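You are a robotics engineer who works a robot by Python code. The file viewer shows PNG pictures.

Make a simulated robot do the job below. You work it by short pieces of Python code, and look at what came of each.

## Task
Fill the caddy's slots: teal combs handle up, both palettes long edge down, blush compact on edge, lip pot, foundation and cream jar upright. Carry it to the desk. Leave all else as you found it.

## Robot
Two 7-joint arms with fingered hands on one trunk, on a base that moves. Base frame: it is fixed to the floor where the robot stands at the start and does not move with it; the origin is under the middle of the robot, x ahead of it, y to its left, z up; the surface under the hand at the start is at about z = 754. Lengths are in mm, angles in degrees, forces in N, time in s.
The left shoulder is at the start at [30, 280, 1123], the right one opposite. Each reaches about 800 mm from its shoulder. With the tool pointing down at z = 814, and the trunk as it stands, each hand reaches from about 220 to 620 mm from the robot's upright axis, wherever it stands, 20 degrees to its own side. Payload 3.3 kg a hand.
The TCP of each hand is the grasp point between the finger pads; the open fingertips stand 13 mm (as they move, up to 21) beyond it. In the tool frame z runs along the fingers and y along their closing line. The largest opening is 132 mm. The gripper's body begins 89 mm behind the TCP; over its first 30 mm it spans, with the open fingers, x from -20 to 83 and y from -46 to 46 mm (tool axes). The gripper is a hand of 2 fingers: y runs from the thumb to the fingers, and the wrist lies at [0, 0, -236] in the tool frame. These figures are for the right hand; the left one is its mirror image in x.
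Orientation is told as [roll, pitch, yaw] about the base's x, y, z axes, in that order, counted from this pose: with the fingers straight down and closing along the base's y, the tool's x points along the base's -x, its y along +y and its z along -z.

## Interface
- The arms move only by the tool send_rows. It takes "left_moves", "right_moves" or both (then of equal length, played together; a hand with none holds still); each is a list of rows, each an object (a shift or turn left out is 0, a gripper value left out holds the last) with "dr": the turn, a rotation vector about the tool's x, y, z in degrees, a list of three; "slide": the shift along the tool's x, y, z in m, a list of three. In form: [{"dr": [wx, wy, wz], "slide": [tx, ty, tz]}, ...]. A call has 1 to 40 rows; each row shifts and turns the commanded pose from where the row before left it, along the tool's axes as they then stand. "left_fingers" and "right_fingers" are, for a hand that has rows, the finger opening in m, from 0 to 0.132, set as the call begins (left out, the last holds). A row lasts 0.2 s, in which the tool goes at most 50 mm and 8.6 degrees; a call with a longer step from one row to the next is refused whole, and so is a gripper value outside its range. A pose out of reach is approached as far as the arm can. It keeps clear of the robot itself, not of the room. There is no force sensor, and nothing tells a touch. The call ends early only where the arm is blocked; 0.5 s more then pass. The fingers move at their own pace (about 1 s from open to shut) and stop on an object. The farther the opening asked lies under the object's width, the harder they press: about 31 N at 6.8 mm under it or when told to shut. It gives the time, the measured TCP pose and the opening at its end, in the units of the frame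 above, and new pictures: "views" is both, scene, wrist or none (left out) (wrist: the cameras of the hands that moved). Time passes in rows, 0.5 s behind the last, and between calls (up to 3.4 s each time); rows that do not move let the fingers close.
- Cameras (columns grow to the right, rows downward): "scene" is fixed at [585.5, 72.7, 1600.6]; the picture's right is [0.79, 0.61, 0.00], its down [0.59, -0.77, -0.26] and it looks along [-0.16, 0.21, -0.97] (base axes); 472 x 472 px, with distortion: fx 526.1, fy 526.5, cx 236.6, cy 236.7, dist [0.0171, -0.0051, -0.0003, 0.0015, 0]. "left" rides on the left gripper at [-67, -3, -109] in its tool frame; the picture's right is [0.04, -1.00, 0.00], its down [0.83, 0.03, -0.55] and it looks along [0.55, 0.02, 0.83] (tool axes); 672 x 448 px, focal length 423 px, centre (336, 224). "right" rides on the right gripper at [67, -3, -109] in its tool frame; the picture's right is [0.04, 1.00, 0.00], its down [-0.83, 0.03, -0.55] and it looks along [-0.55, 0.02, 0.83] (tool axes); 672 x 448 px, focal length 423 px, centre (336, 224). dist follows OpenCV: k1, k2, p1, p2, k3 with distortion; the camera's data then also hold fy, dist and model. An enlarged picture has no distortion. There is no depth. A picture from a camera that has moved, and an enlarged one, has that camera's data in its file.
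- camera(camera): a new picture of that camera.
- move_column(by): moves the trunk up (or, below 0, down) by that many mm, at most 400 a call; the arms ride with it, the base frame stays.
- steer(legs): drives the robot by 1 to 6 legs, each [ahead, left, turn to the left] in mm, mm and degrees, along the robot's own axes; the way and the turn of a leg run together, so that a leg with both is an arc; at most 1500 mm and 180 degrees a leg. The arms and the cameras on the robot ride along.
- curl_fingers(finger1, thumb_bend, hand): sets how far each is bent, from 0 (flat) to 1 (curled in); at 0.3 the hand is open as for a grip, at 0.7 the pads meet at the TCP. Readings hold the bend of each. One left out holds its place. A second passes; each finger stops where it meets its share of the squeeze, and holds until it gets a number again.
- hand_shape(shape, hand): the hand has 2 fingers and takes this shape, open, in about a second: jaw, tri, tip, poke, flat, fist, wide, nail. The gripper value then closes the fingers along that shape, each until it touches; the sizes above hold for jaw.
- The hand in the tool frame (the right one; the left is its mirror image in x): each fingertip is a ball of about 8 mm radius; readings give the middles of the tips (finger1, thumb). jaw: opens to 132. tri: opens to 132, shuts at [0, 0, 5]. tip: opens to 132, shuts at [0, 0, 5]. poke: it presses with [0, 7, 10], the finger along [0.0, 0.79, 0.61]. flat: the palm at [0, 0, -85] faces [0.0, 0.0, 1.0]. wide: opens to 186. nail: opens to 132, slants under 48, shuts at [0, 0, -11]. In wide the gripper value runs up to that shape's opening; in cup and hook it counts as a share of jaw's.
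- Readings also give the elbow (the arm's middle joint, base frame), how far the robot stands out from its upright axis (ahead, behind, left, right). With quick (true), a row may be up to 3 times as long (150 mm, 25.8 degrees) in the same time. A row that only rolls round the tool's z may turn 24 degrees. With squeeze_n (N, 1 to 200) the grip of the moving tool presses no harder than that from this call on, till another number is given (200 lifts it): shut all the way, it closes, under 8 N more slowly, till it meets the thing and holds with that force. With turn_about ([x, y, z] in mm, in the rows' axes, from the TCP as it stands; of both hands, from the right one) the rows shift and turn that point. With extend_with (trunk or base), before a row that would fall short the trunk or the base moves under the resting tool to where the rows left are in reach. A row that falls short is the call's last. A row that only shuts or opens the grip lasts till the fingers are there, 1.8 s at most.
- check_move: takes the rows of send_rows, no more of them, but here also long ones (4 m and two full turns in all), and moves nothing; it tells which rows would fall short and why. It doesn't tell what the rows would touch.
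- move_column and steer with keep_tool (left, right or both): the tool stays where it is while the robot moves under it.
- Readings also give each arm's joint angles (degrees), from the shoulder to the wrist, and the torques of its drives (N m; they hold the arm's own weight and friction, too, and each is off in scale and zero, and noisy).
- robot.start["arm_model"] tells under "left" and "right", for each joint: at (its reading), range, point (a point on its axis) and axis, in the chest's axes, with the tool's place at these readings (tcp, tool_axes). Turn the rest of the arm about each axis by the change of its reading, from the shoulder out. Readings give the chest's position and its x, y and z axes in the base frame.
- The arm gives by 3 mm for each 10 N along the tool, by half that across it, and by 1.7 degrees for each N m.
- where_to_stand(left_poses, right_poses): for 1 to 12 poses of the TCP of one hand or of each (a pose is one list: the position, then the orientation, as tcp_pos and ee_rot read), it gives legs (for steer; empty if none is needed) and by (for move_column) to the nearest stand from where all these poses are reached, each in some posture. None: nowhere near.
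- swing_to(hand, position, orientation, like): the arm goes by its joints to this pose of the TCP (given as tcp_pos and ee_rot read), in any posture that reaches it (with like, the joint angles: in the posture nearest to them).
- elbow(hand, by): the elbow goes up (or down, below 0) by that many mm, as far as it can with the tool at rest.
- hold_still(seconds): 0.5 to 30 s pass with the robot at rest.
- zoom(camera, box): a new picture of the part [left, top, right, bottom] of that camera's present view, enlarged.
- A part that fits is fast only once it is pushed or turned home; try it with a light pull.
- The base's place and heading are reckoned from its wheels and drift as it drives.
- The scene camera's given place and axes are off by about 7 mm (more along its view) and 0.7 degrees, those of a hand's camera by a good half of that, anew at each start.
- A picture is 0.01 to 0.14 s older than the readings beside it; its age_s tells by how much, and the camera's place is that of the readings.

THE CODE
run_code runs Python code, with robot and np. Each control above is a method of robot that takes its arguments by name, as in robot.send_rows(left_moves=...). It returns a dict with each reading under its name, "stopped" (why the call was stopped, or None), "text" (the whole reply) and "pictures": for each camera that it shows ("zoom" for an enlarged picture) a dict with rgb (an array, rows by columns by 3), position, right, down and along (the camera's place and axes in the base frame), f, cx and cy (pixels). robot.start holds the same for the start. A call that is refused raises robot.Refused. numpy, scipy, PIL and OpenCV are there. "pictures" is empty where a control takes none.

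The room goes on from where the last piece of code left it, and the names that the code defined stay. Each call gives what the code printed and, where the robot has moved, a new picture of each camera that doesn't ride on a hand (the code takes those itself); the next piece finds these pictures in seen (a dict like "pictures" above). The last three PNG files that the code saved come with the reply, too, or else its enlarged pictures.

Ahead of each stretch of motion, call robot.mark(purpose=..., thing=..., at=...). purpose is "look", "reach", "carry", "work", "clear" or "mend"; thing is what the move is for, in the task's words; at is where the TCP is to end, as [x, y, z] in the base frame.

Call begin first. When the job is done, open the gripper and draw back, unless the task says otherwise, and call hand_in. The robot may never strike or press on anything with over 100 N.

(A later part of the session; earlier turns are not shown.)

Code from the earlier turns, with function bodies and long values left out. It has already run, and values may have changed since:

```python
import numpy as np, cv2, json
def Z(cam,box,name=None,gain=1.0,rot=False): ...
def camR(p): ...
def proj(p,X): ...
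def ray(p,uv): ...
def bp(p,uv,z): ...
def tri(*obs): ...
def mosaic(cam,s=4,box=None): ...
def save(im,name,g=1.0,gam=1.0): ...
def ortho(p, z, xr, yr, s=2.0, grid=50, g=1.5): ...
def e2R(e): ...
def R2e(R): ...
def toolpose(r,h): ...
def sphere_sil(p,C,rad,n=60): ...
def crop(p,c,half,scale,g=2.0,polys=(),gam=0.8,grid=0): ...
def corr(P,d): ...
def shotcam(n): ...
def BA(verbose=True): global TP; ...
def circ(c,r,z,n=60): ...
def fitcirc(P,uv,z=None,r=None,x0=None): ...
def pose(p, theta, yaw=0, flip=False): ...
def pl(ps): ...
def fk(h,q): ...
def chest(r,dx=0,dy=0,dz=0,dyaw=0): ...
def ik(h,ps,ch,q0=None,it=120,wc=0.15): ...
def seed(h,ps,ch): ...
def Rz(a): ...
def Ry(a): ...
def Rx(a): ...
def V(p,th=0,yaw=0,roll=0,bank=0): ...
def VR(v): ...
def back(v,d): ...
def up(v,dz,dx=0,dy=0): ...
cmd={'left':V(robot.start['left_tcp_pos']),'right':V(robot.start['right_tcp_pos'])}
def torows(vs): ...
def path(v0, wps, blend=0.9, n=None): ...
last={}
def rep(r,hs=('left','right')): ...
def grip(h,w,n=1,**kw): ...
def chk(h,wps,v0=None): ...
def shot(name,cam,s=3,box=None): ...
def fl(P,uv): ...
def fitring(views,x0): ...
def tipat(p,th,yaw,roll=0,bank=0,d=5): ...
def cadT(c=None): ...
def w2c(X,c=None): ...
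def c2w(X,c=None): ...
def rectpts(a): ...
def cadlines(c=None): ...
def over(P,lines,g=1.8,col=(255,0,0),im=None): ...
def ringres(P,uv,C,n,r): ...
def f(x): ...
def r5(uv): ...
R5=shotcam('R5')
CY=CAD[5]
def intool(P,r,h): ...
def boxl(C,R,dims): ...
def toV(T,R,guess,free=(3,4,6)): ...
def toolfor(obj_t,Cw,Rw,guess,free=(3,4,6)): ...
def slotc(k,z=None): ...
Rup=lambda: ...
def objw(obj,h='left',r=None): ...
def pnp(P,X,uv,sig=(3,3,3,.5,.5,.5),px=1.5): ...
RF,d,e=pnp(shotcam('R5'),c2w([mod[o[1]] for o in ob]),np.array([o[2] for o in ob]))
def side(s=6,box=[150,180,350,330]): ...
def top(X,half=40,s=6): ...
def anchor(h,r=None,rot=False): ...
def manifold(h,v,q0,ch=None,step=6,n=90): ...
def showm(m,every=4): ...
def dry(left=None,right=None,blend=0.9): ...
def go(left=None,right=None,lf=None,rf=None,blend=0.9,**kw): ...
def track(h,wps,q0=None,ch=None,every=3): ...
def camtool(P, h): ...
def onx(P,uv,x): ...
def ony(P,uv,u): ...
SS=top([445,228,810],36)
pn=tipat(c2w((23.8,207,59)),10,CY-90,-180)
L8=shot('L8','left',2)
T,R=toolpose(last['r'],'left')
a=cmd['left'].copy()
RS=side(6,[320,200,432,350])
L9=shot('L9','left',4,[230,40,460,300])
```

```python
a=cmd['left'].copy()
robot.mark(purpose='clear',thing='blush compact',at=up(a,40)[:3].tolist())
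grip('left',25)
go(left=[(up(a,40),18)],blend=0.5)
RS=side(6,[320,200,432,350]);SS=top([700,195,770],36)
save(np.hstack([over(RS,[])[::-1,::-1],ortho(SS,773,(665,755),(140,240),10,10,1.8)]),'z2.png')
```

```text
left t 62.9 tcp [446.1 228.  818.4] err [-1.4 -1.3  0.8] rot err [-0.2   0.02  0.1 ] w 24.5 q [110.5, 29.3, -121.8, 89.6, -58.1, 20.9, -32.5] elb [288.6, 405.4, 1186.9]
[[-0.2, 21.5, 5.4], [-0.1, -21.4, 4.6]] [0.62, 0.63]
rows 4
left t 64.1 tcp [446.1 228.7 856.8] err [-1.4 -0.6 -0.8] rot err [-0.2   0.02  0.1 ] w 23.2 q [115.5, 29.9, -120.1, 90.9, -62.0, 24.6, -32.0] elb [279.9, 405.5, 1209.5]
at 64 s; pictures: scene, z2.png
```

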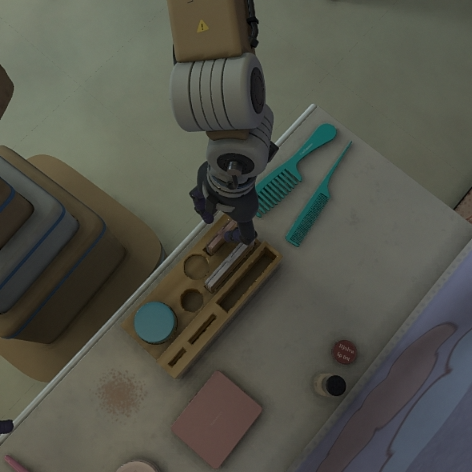

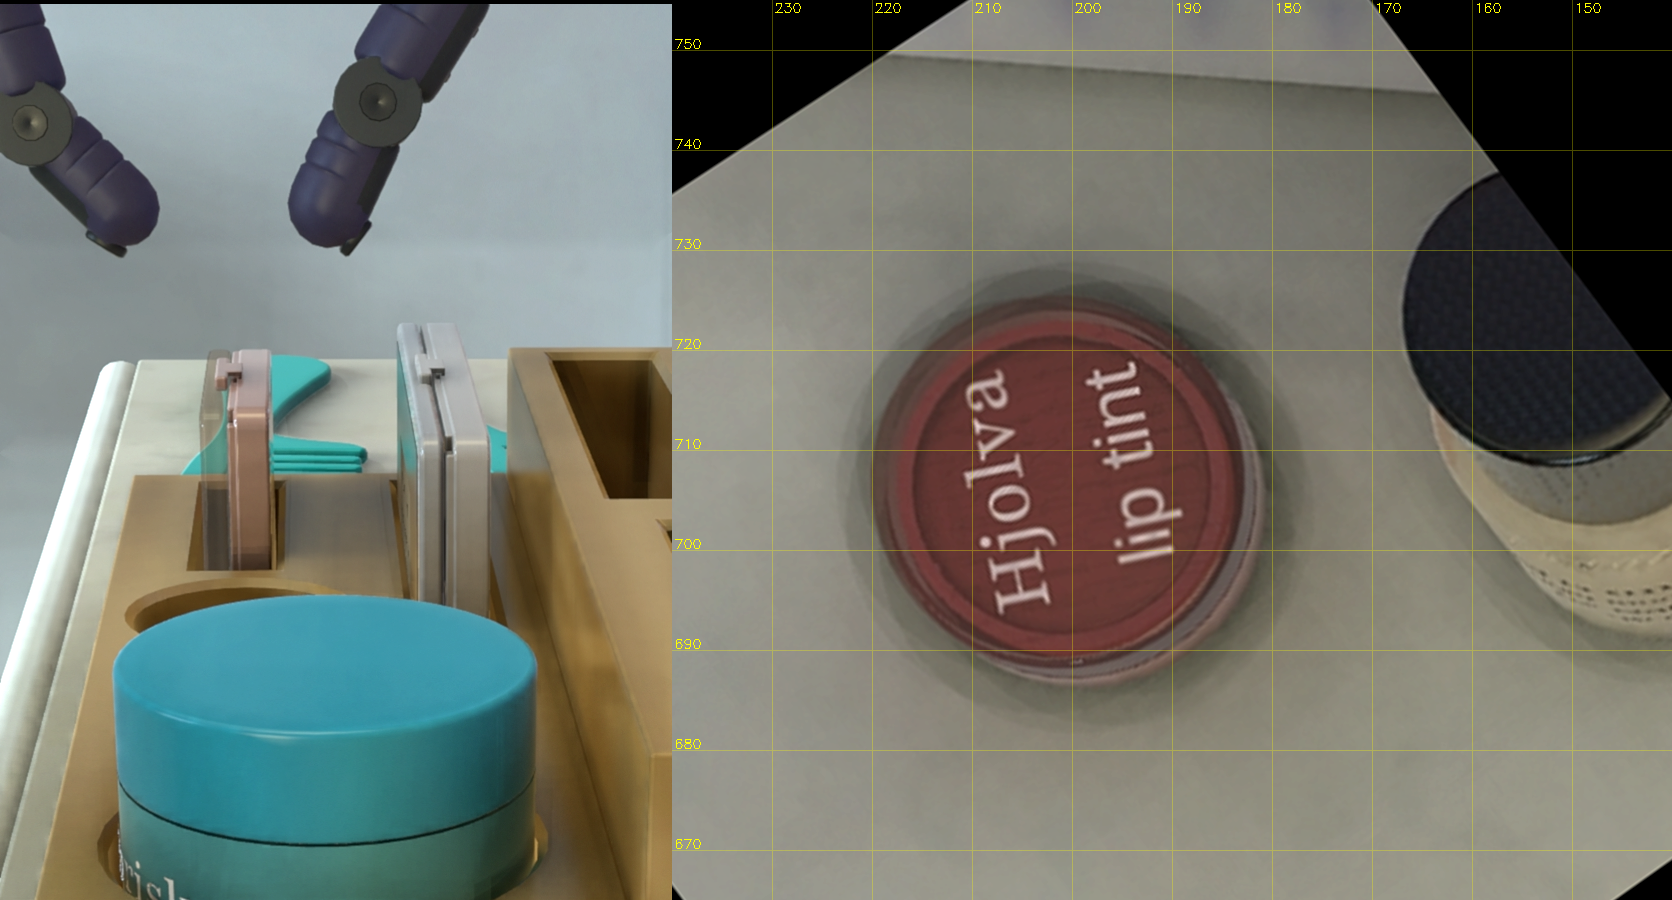

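```python
lp=tipat((707,201.6,764.7),47,-20)
lpl=tipat(c2w((25.5,145.6,32.2+10+14)),47,37)
wp=[up(back(lp,150),25),(back(lp,40),30)]
full=wp+[lp,up(back(lp,60),40),up(lpl,60,20),lpl]
q=track('left',full,every=4)
print(dry(left=full))
```

```text
0 [ 447.  229.  858.   10.  -94. -180.    0.] [ 115.   29. -121.   88.  -62.   26.  -34.] 0.0 [ 283.  398. 1208.]
4 [ 476.  231.  865.   17.  -81. -147.    0.] [ 115.   32. -123.   85.  -54.   28.  -57.] 0.0 [ 277.  413. 1205.]
8 [ 513.  234.  874.   26.  -63. -103.    0.] [ 115.   37. -125.   86.  -43.   24.  -83.] 0.0 [ 264.  436. 1200.]
12 [550. 237. 883.  35. -45. -60.   0.] [ 116.   41. -127.   91.  -32.   12. -108.] 0.0 [ 254.  452. 1196.]
16 [587. 239. 892.  44. -27. -16.   0.] [ 116.   40. -131.   95.  -24.   -6. -134.] 0.0 [ 256.  449. 1197.]
20 [644. 225. 838.  47. -20.   0.   0.] [ 104.   29. -132.   79.  -16.  -10. -147.] 0.0 [ 295.  401. 1152.]
24 [682. 211. 810.  47. -20.   0.   0.] [  95.   20. -130.   60.  -14.   -3. -148.] 0.0 [ 312.  360. 1115.]
28 [583. 197. 859.  47.   2.   0.   0.] [ 106.   21. -120.   96.  -51.  -36. -106.] 0.0 [ 307.  361. 1171.]
32 [476. 169. 871.  47.  32.   0.   0.] [ 116.  -12. -127.  101.  -83.  -14.  -36.] 0.0 [ 295.  195. 1213.]
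35 left hand would fall short: row 33, 34, 35 (row 33: the arm would meet the robot's body; short by 15.0 mm and 2.0 degrees; the last pose is in reach with the trunk moved by 50.0 mm; with extend_with the robot looks for a place from which the rows are in reach)
left fingertips at the last pose, as now bent (base frame): [[428.0, 183.0, 811.0], [454.0, 149.0, 811.0]]
False
at 64 s; pictures: scene
```

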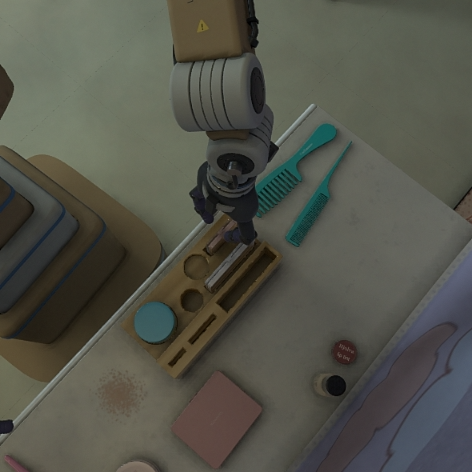

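```python
for thp,hp,thl,hl in[(44,-17,44,30),(44,-17,44,35),(44,-17,40,35),(42,-15,42,32),(42,-15,38,37),(40,-15,40,35)]:
    lp=tipat((707,201.6,764.7),thp,hp)
    lpl=tipat(c2w((25.5,145.6,32.2+10+14)),thl,hl)
    wp=[up(back(lp,150),25),(back(lp,40),30)]
    full=wp+[lp,up(back(lp,60),40),up(lpl,45,20),lpl,up(lpl,-16),up(lpl,40,10)]
    print(thp,hp,thl,hl,dry(left=full))
```

```text
44 -17 44 30 True
44 -17 44 35 True
44 -17 40 35 True
42 -15 42 32 True
42 -15 38 37 True
40 -15 40 35 True
at 64 s; pictures: scene
```

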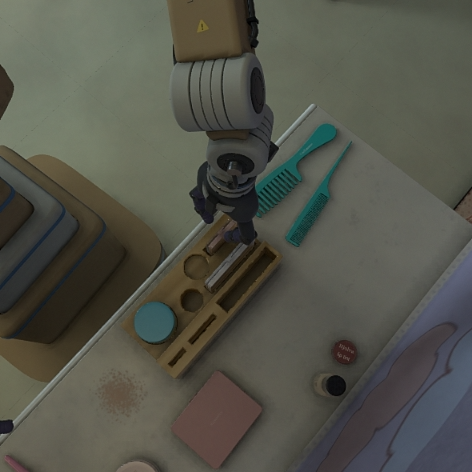

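```python
lp=tipat((707,201.6,764.7),43,-17)
robot.mark(purpose='reach',thing='lip pot',at=lp[:3].tolist())
go(left=[up(back(lp,140),15),(back(lp,35),30)],lf=48)
L10=shot('L10','left',2)
T,R=toolpose(last['r'],'left');print(last['r']['left_fingertips'])
tips=[lp[:3]+VR(lp)@np.array(f) for f in last['r']['left_fingertips']]
save(over(L10,[circ((707,201.6),18.2,773),circ((707,201.6),18.2,755),circ((709,143),16.3,755)]+[circ(t,8,t[2]) for t in tips]),'z1.png')
```

```text
rows 22
left t 68.9 tcp [678.4 207.9 793. ] err [-2.5 -1.7 -1. ] rot err [0.23 0.24 0.14] w 47.1 q [94.2, 18.4, -126.0, 58.3, -22.2, -3.9, -147.1] elb [312.6, 351.2, 1107.2]
[[-0.1, 32.1, 6.9], [-0.7, -33.7, 5.4]]
at 69 s; pictures: scene, z1.png
```

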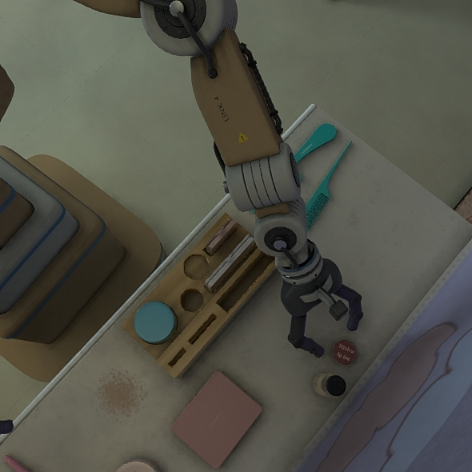

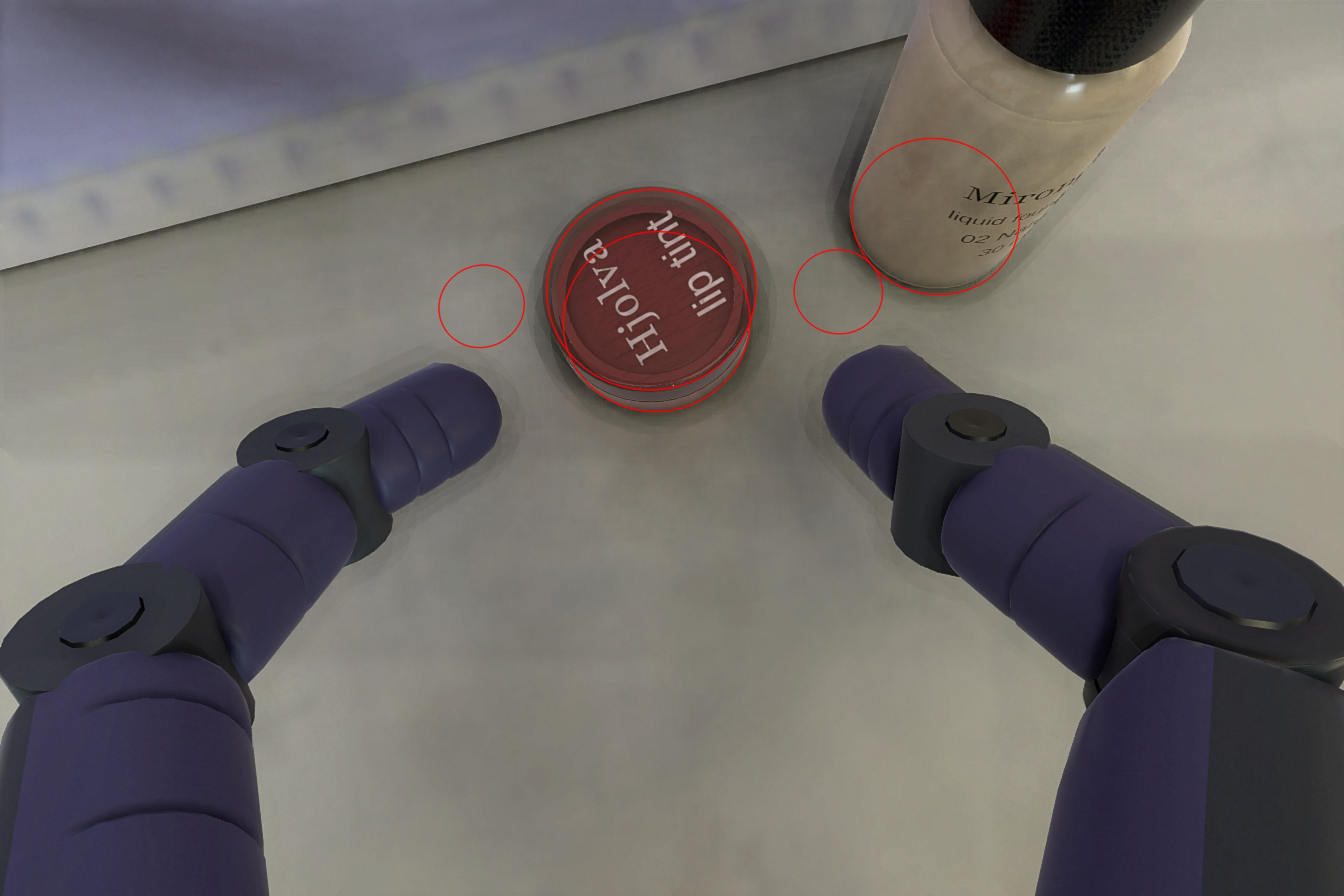

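```python
anchor('left')
go(left=[(up(lp,0.3,0.3,0.8),13)],blend=0.6)
r=grip('left',0,squeeze_n=12)
L11=shot('L11','left',2)
save(over(L11,[circ((707,201.6),18.2,773),circ((707,201.6),18.2,755),circ((709,143),16.3,755)]),'z1.png')
```

```text
rows 4
left t 70.6 tcp [704.2 204.1 768.2] err [ 0.2  0.7 -0.5] rot err [0.2  0.15 0.14] w 47.1 q [87.3, 10.1, -127.0, 38.4, -19.8, 5.2, -149.0] elb [317.3, 309.8, 1074.3]
left t 71.9 tcp [704.1 203.9 768.2] err [ 0.1  0.5 -0.5] rot err [0.23 0.24 0.14] w 32.5 q [87.3, 10.1, -127.0, 38.4, -19.8, 5.3, -149.0] elb [317.3, 309.8, 1074.3]
[[-0.2, 24.9, 4.6], [-0.1, -24.1, 4.7]] [0.6, 0.61]
at 72 s; pictures: scene, z1.png
```

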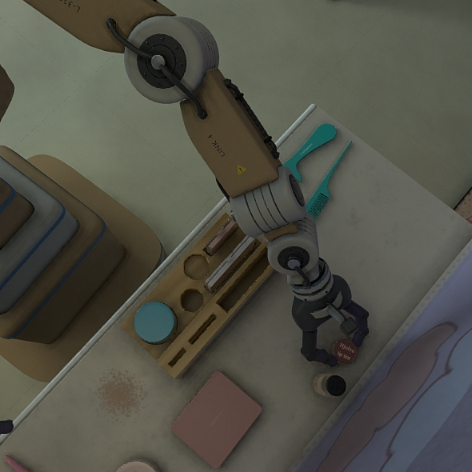

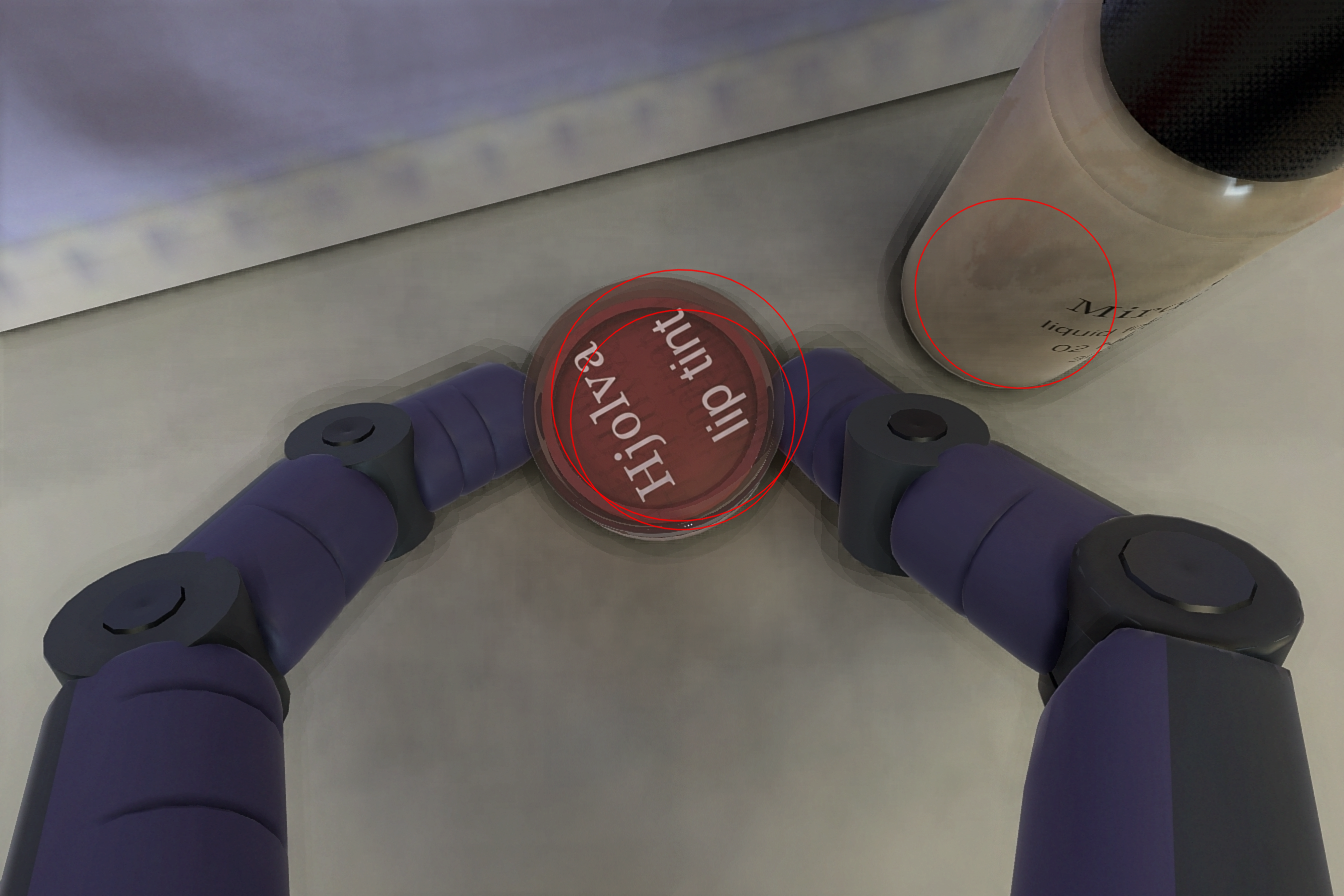

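```python
C=bp(L11,[(654,406)],773)[0];C[2]=754.7;T,R=toolpose(last['r'],'left');pot=R.T@(C-T);print(C,pot)
lpl=V((0,0,0),43,35);lpl[:3]=c2w((25.5,145.6,32.2+11))-VR(lpl)@pot;print(lpl)
a=cmd['left'].copy()
m=up(back(a,110),25);m[4]=-10
robot.mark(purpose='carry',thing='lip pot',at=up(lpl,-14)[:3].tolist())
go(left=[(back(a,35),22),m,up(lpl,52,12),(lpl,18)])
L12=shot('L12','left',2);SS=top([442,167,800],30)
T,R=toolpose(last['r'],'left');C=T+R@pot;print(w2c(C))
PL=[circ(C,18.2,C[2]),circ(C,18.2,C[2]+18.3)]
save(over(L12,cadlines()+PL),'z1.png');save(cv2.resize(over(SS,cadlines()+PL),(900,900),interpolation=cv2.INTER_CUBIC),'z2.png')
```

```text
[706.22146457 205.61845984 754.7       ] [ 8.03342774  2.2253686  10.96428244]
[443.0650717  164.37920956 811.38557816  43.          35.
   0.           0.        ]
rows 15
left t 75.8 tcp [444.2 164.2 812.4] err [ 1.1 -0.2  1. ] rot err [-0.01 -0.25 -0.34] w 33.0 q [110.9, -16.1, -130.6, 103.0, -80.3, -13.7, -26.9] elb [296.9, 175.9, 1182.0]
[ 26.71982228 145.51451367  44.21448337]
at 76 s; pictures: scene, z1.png, z2.png
```

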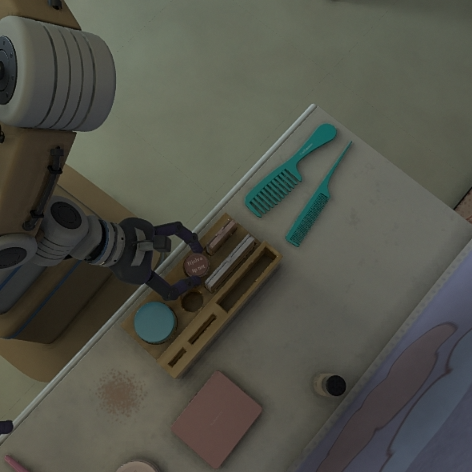

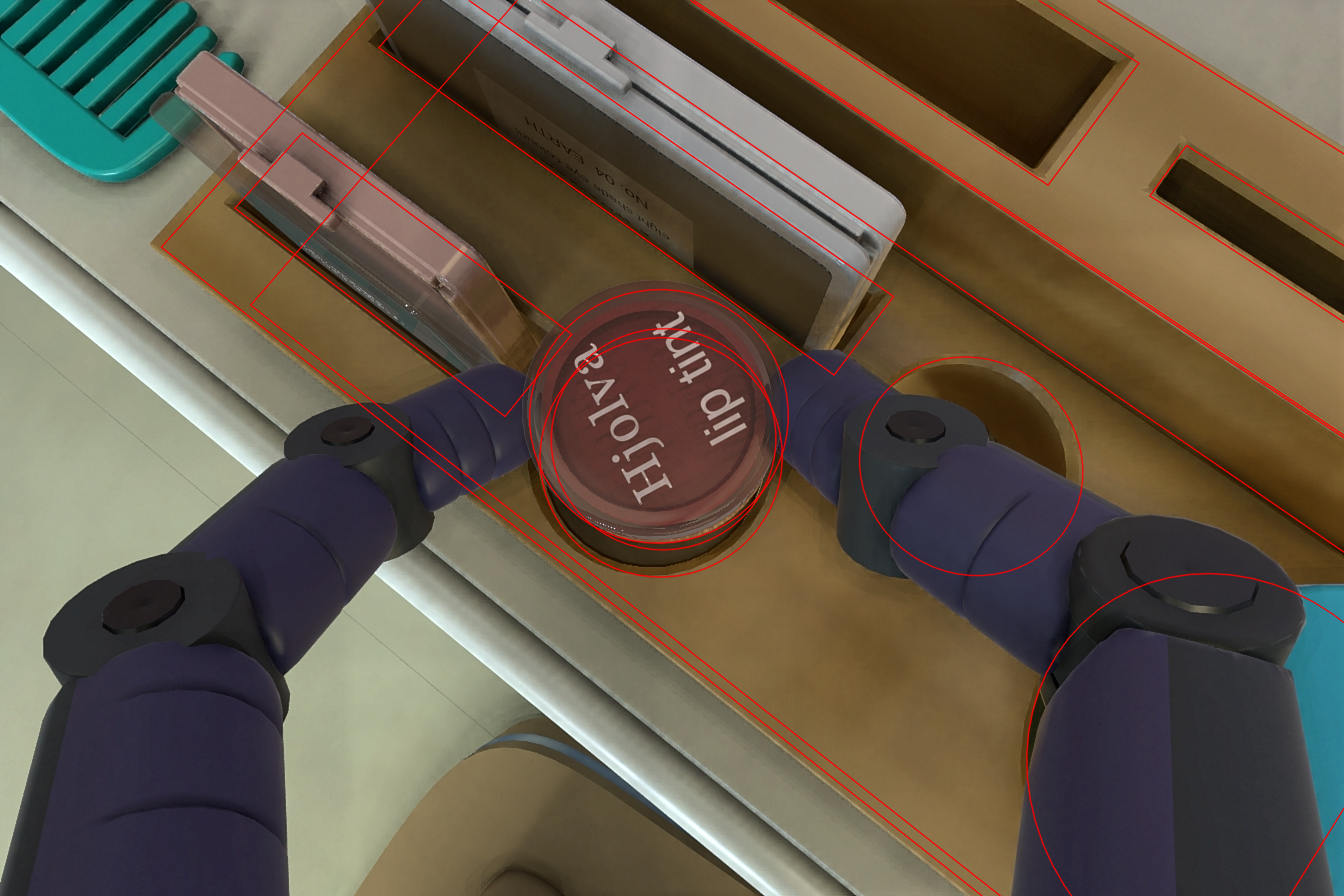

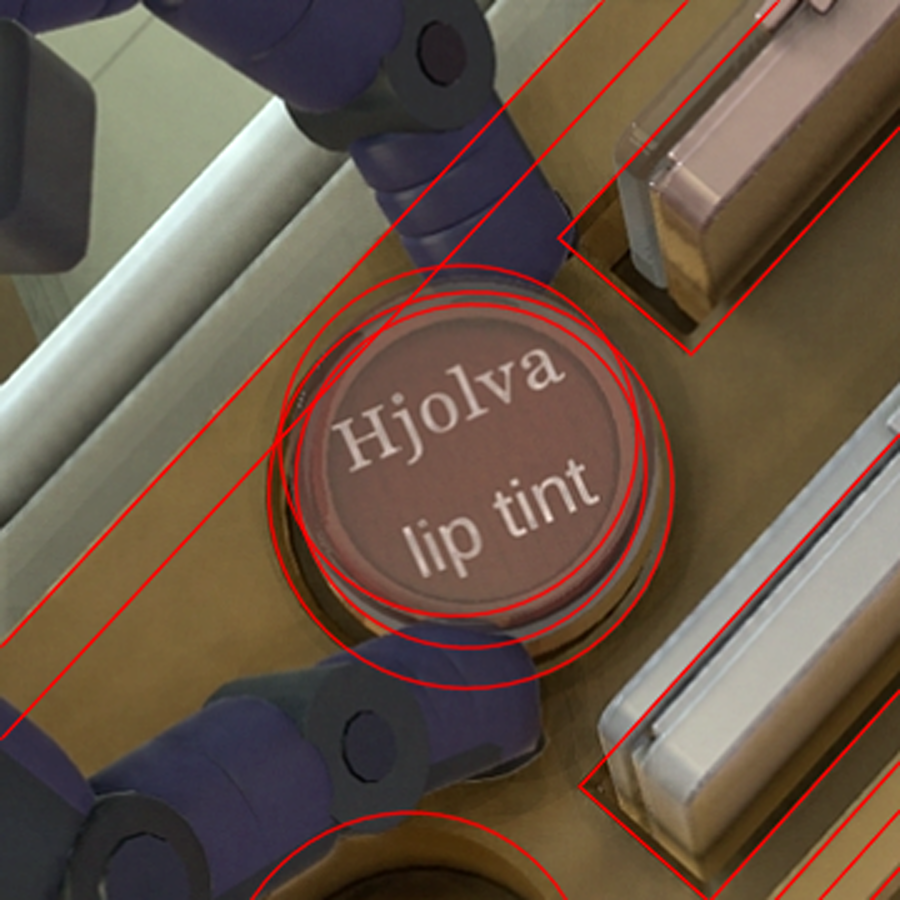

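```python
a=cmd['left'].copy()
go(left=[(up(a,-6,-2.2,0.2),6),(up(a,-14.3,-2.2,0.2),6)],blend=0.5)
L13=shot('L13','left',2);SS=top([442,167,800],30)
save(over(L13,cadlines()),'z1.png');save(cv2.resize(over(SS,cadlines()),(900,900),interpolation=cv2.INTER_CUBIC),'z2.png')
```

```text
rows 4
left t 76.8 tcp [442.4 164.  801.5] err [ 1.5 -0.6  4.4] rot err [ 0.29 -0.41  0.  ] w 33.2 q [108.9, -17.0, -131.8, 102.0, -80.3, -14.9, -26.1] elb [300.0, 174.0, 1172.8]
at 77 s; pictures: scene, z1.png, z2.png
```

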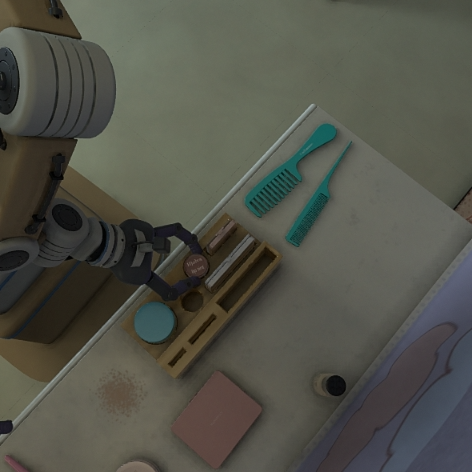

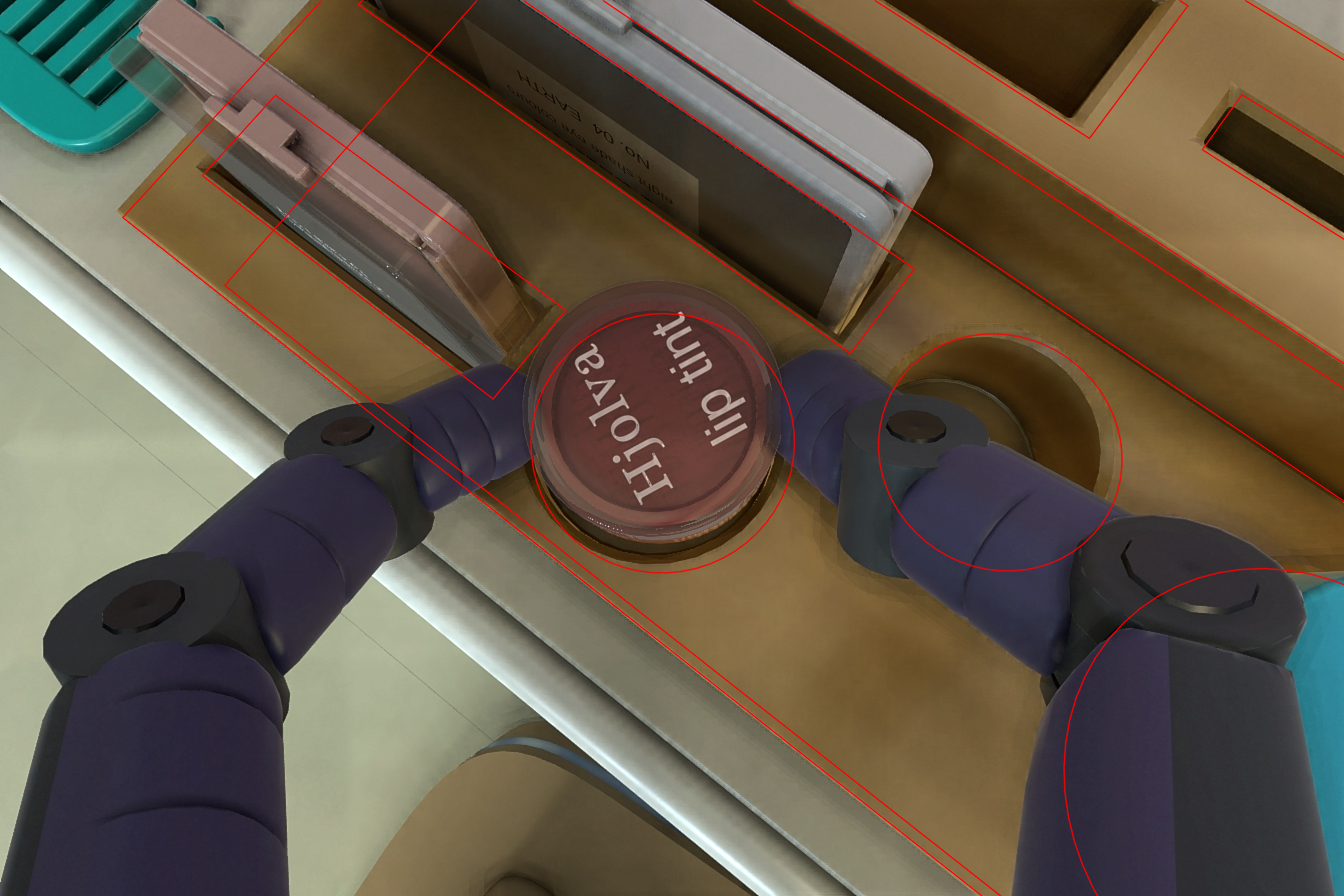

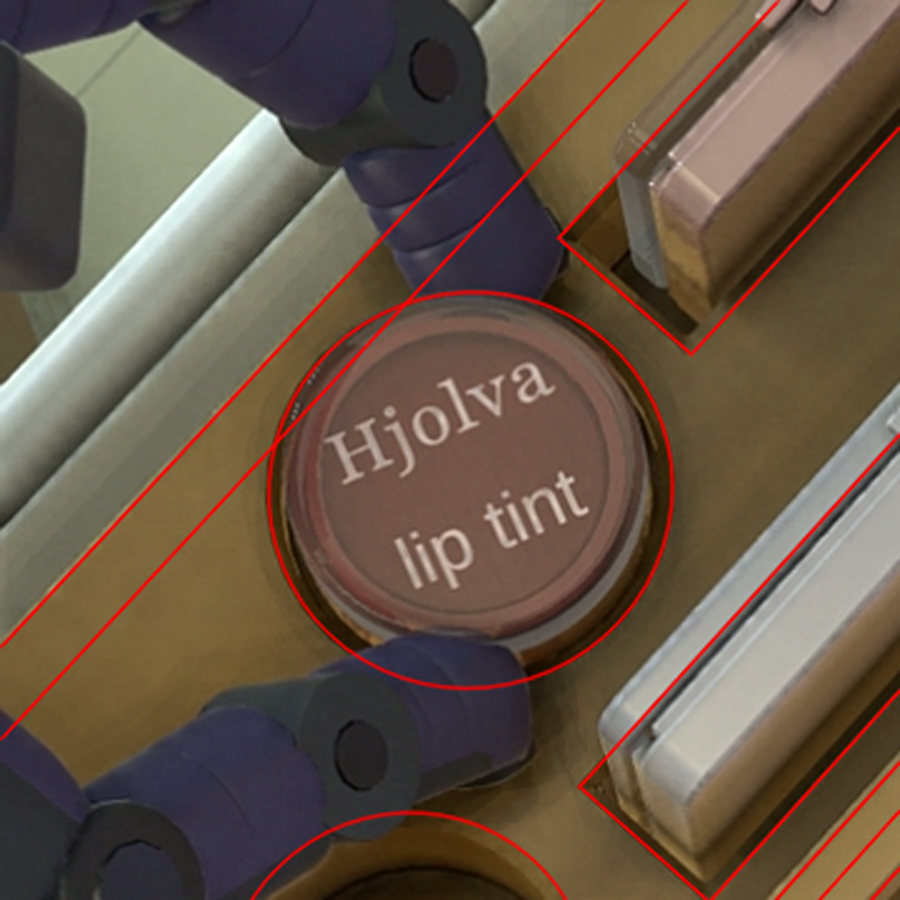

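```python
a=cmd['left'].copy()
c1=up(back(a,10),52,8)
robot.mark(purpose='clear',thing='lip pot',at=c1[:3].tolist())
go(left=[(up(a,2.5),5)],blend=0.2,lf=43)
SS=top([442,167,800],30);L14=shot('L14','left',1)
save(cv2.resize(over(SS,cadlines()),(900,900),interpolation=cv2.INTER_CUBIC),'z2.png');save(over(L14,[]),'z1.png')
```

```text
rows 1
left t 77.5 tcp [441.1 163.7 801.4] err [ 0.2 -0.9  1.8] rot err [ 0.17 -0.25 -0.2 ] w 38.6 q [109.1, -16.9, -131.6, 102.4, -80.3, -14.8, -26.0] elb [297.6, 174.3, 1172.5]
at 78 s; pictures: scene, z2.png, z1.png
```

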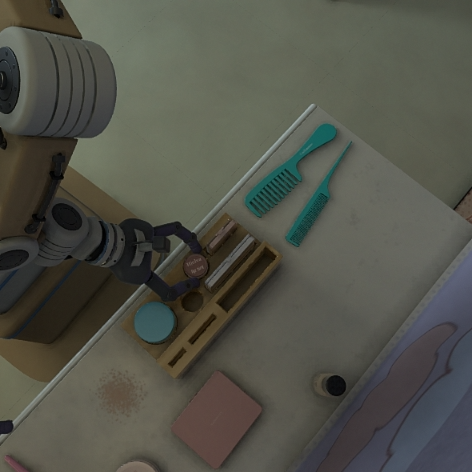

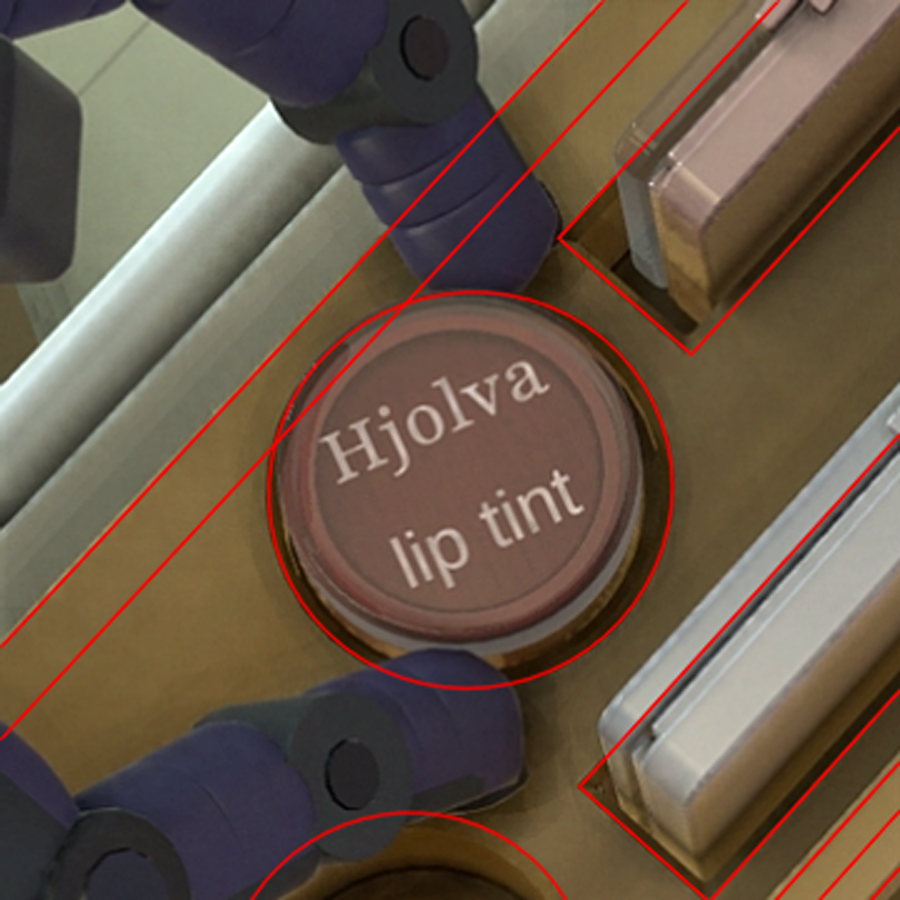

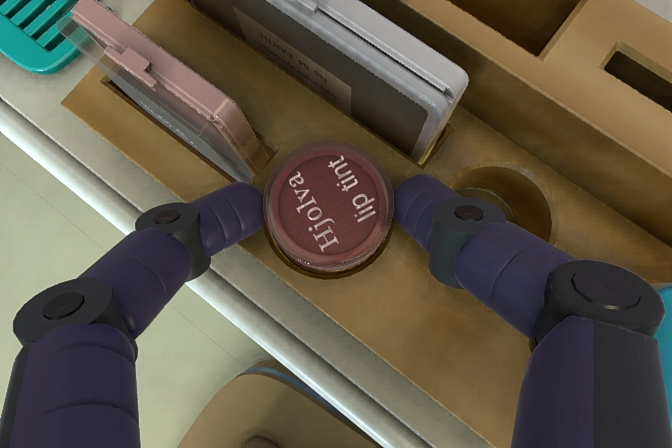

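```python
RS=side(6,[320,200,432,350]);L14=shot('L14','left',2)
C=c2w((25.5,145.6,32.2))
save(np.hstack([over(RS,[circ(C,18.2,C[2]+11),circ(C,18.2,C[2]+19)])[::-1,::-1][:896],over(L14,[])[:,300:1100]]),'z1.png');print(last['r']['left_fingertips'])
```

```text
[[0.3, 27.5, 5.0], [0.7, -27.3, 4.0]]
at 78 s; pictures: z1.png
```

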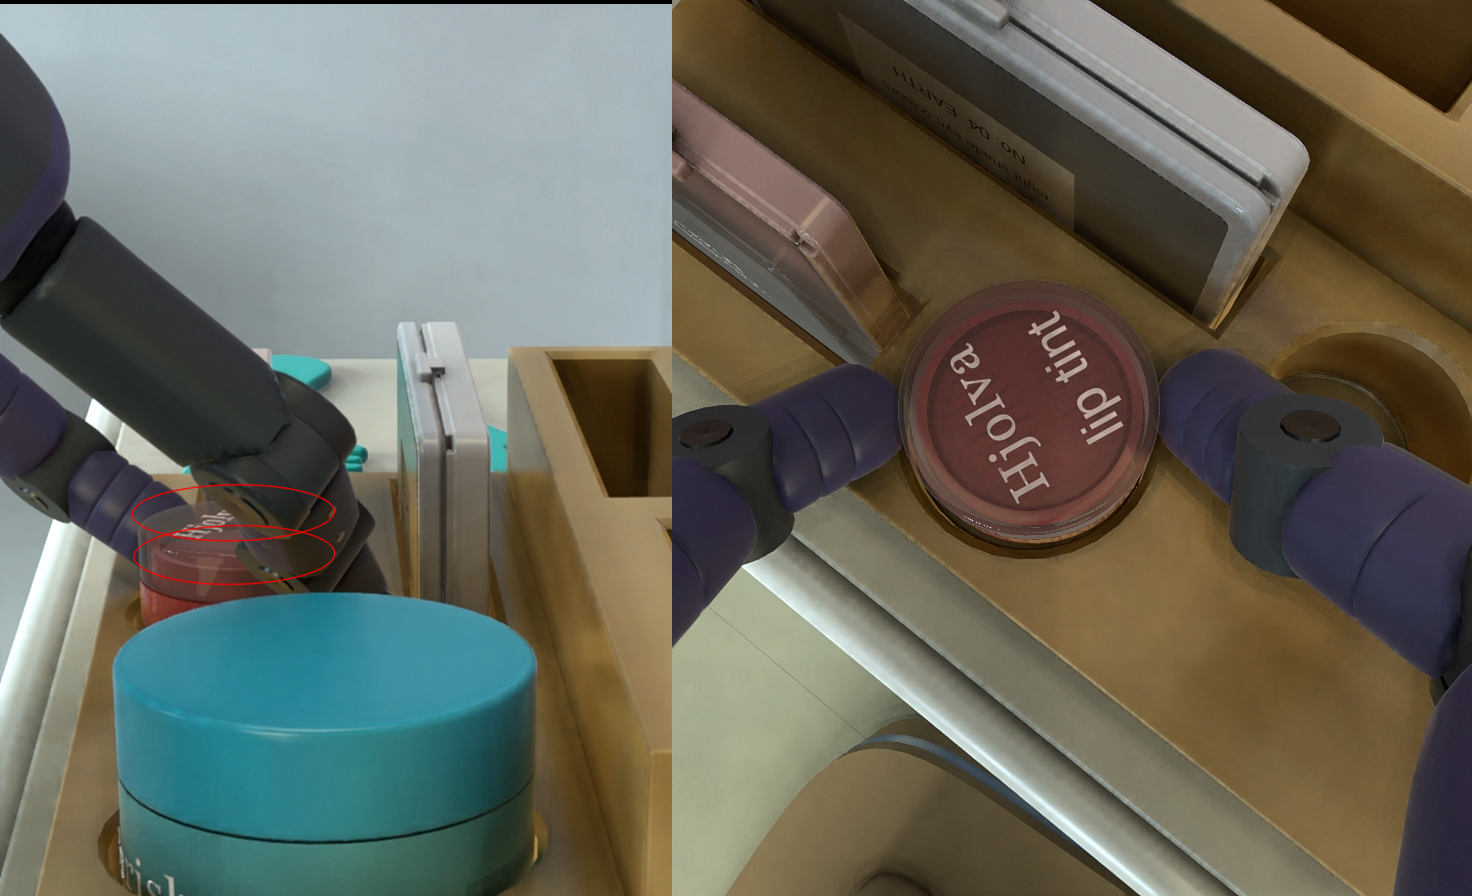

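```python
grip('left',47)
a=cmd['left'].copy()
go(left=[(up(a,48,4),16)],blend=0.5)
RS=side(6,[320,200,432,350]);L14=shot('L14','left',2)
save(np.hstack([over(RS,[circ(C,18.2,C[2]+11),circ(C,18.2,C[2]+19)])[::-1,::-1][:896],over(L14,[])[:,300:1100]]),'z1.png')
Sc=shotcam('S0')
save(ortho(Sc,773.5,(545,670),(-65,75),7,10,1.8),'z2.png')
R5v=dict(R5);R5v.update({k:RF[k] for k in('position','right','down','along')})
print(ony(R5v,r5([(985,762),(985,730),(990,795),(858,540),(853,565),(853,592)]),-64))
save(crop(R5,r5((940,700)),140,3,2)[::-1,::-1],'z3.png')
```

```text
left t 78.4 tcp [440.8 163.5 801.5] err [-0.1 -1.1  1.9] rot err [ 0.17 -0.12 -0.13] w 47.8 q [109.1, -16.9, -131.5, 102.4, -80.3, -14.7, -26.0] elb [297.6, 174.3, 1172.5]
[[0.6, 31.5, 4.7], [0.7, -33.0, 5.1]] [0.55, 0.56]
rows 5
left t 79.8 tcp [445.5 165.1 847.4] err [ 0.6  0.5 -0.2] rot err [-0.06 -0.17 -0.24] w 46.4 q [116.6, -15.3, -128.7, 105.9, -79.4, -9.8, -27.6] elb [286.4, 182.4, 1218.0]
[[155.7 -64.   10.8]
 [154.5 -64.   19.6]
 [158.2 -64.    1.4]
 [119.6 -64.   68.8]
 [119.1 -64.   62.9]
 [119.7 -64.   56.4]]
at 80 s; pictures: scene, z1.png, z2.png, z3.png
```

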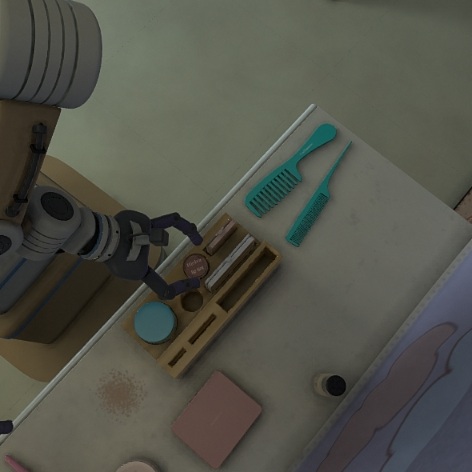

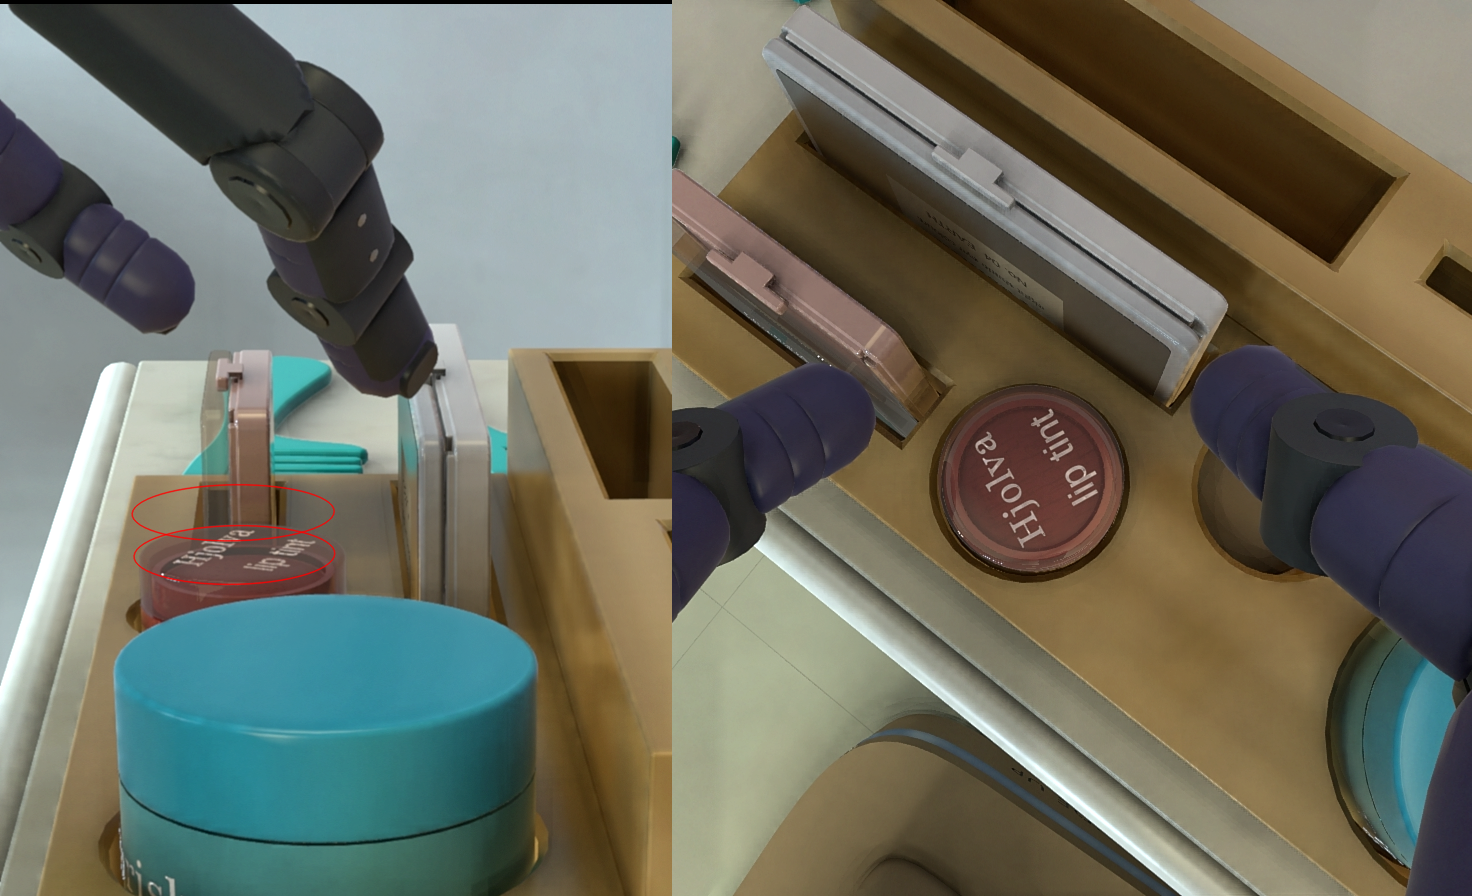

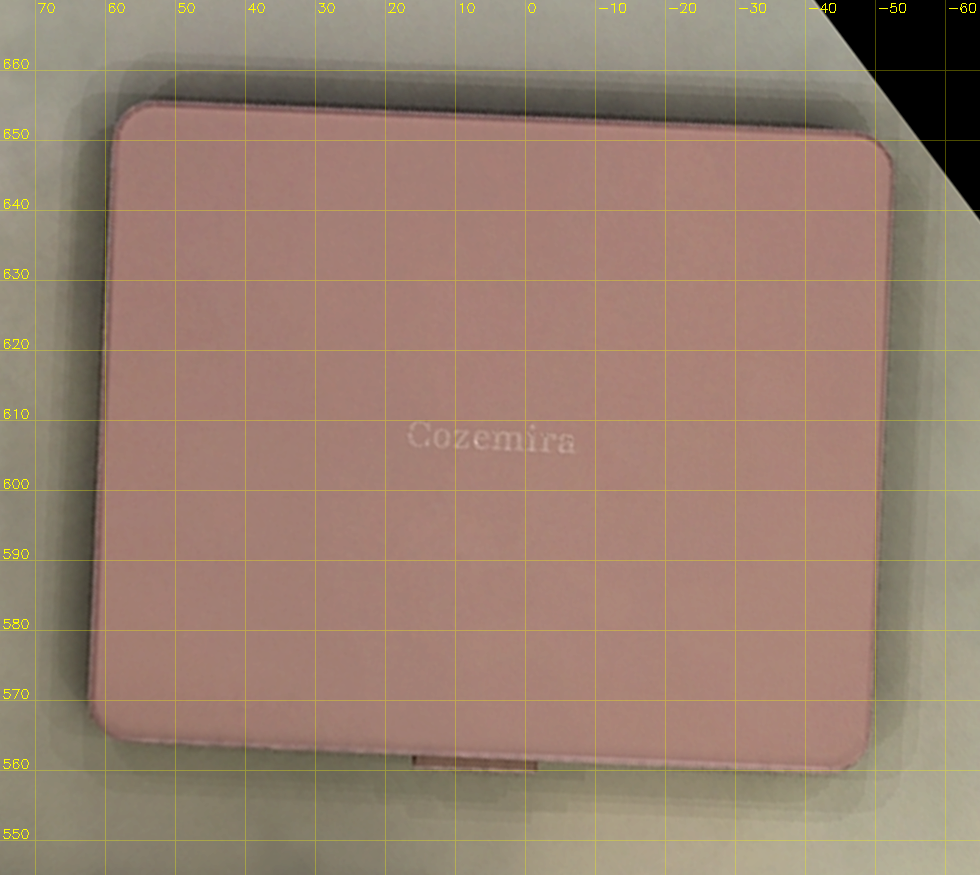

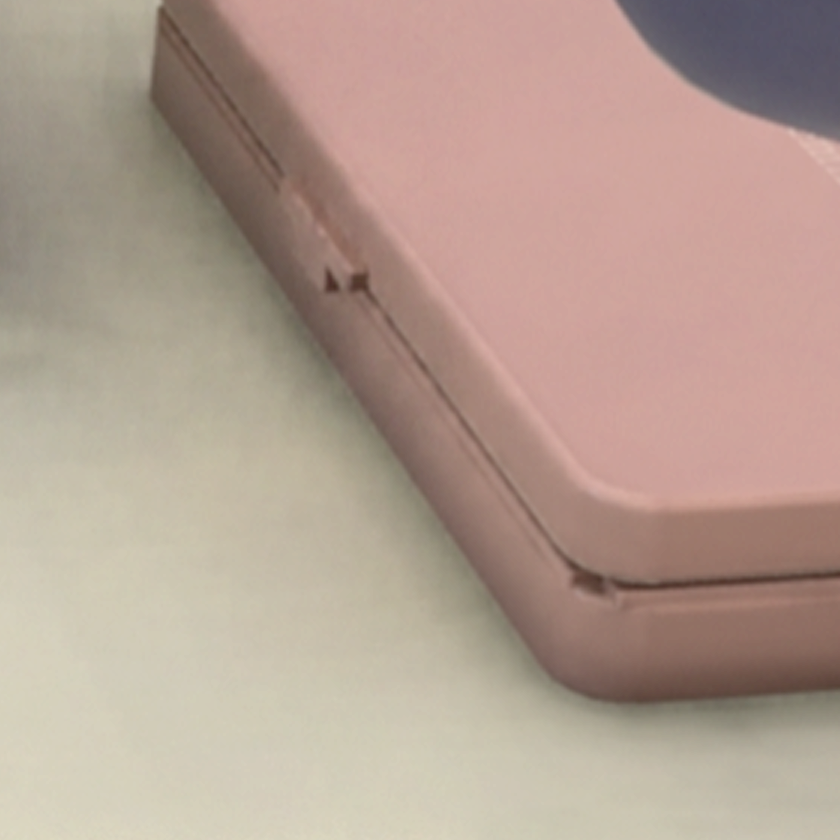

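```python
hd=-2.3;gc=np.array([607.6,5.1])-15*np.array([np.cos(np.radians(hd)),np.sin(np.radians(hd))])
bg=tipat((*gc,762.5),33,hd)
bgl=tipat(slotc('big')+[0,0,60.6+14],57,CY,-180)
mid=up(bg,150,-35,50);mid[3:6]=[38,-3,-35]
wp=[up(back(bg,135),15),(back(bg,40),30)]
print(dry(left=wp+[bg,(up(bg,30),18),mid,up(bgl,25),bgl,up(bgl,-50)]))
robot.mark(purpose='reach',thing='large palette',at=bg[:3].tolist())
go(left=wp,lf=128)
L15=shot('L15','left',2)
BG=boxl(np.array([607.6,5.1,764.2]),Rz(hd),(91.6,111.7,19))
save(over(L15,cadlines()+BG),'z1.png');print(last['r']['left_fingertips'])
```

```text
38 left hand would fall short: row 11 (row 11: the arm would meet the robot's body; short by 12.0 mm and 0.0 degrees; another posture of the arm reaches the last pose; with extend_with the robot looks for a place from which the rows are in reach)
left fingertips at the last pose, as now bent (base frame): [[521.0, 164.0, 840.0], [525.0, 228.0, 841.0]]
False
rows 11
left t 82.4 tcp [567.9   7.3 799.3] err [-0.2  0.6 -0.9] rot err [0.26 0.19 0.26] w 127.6 q [95.8, -15.6, -117.5, 53.2, -57.3, -12.3, -109.7] elb [304.5, 178.9, 1128.6]
[[-0.2, 71.4, 5.5], [-0.2, -73.2, 4.5]]
at 82 s; pictures: scene, z1.png
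```

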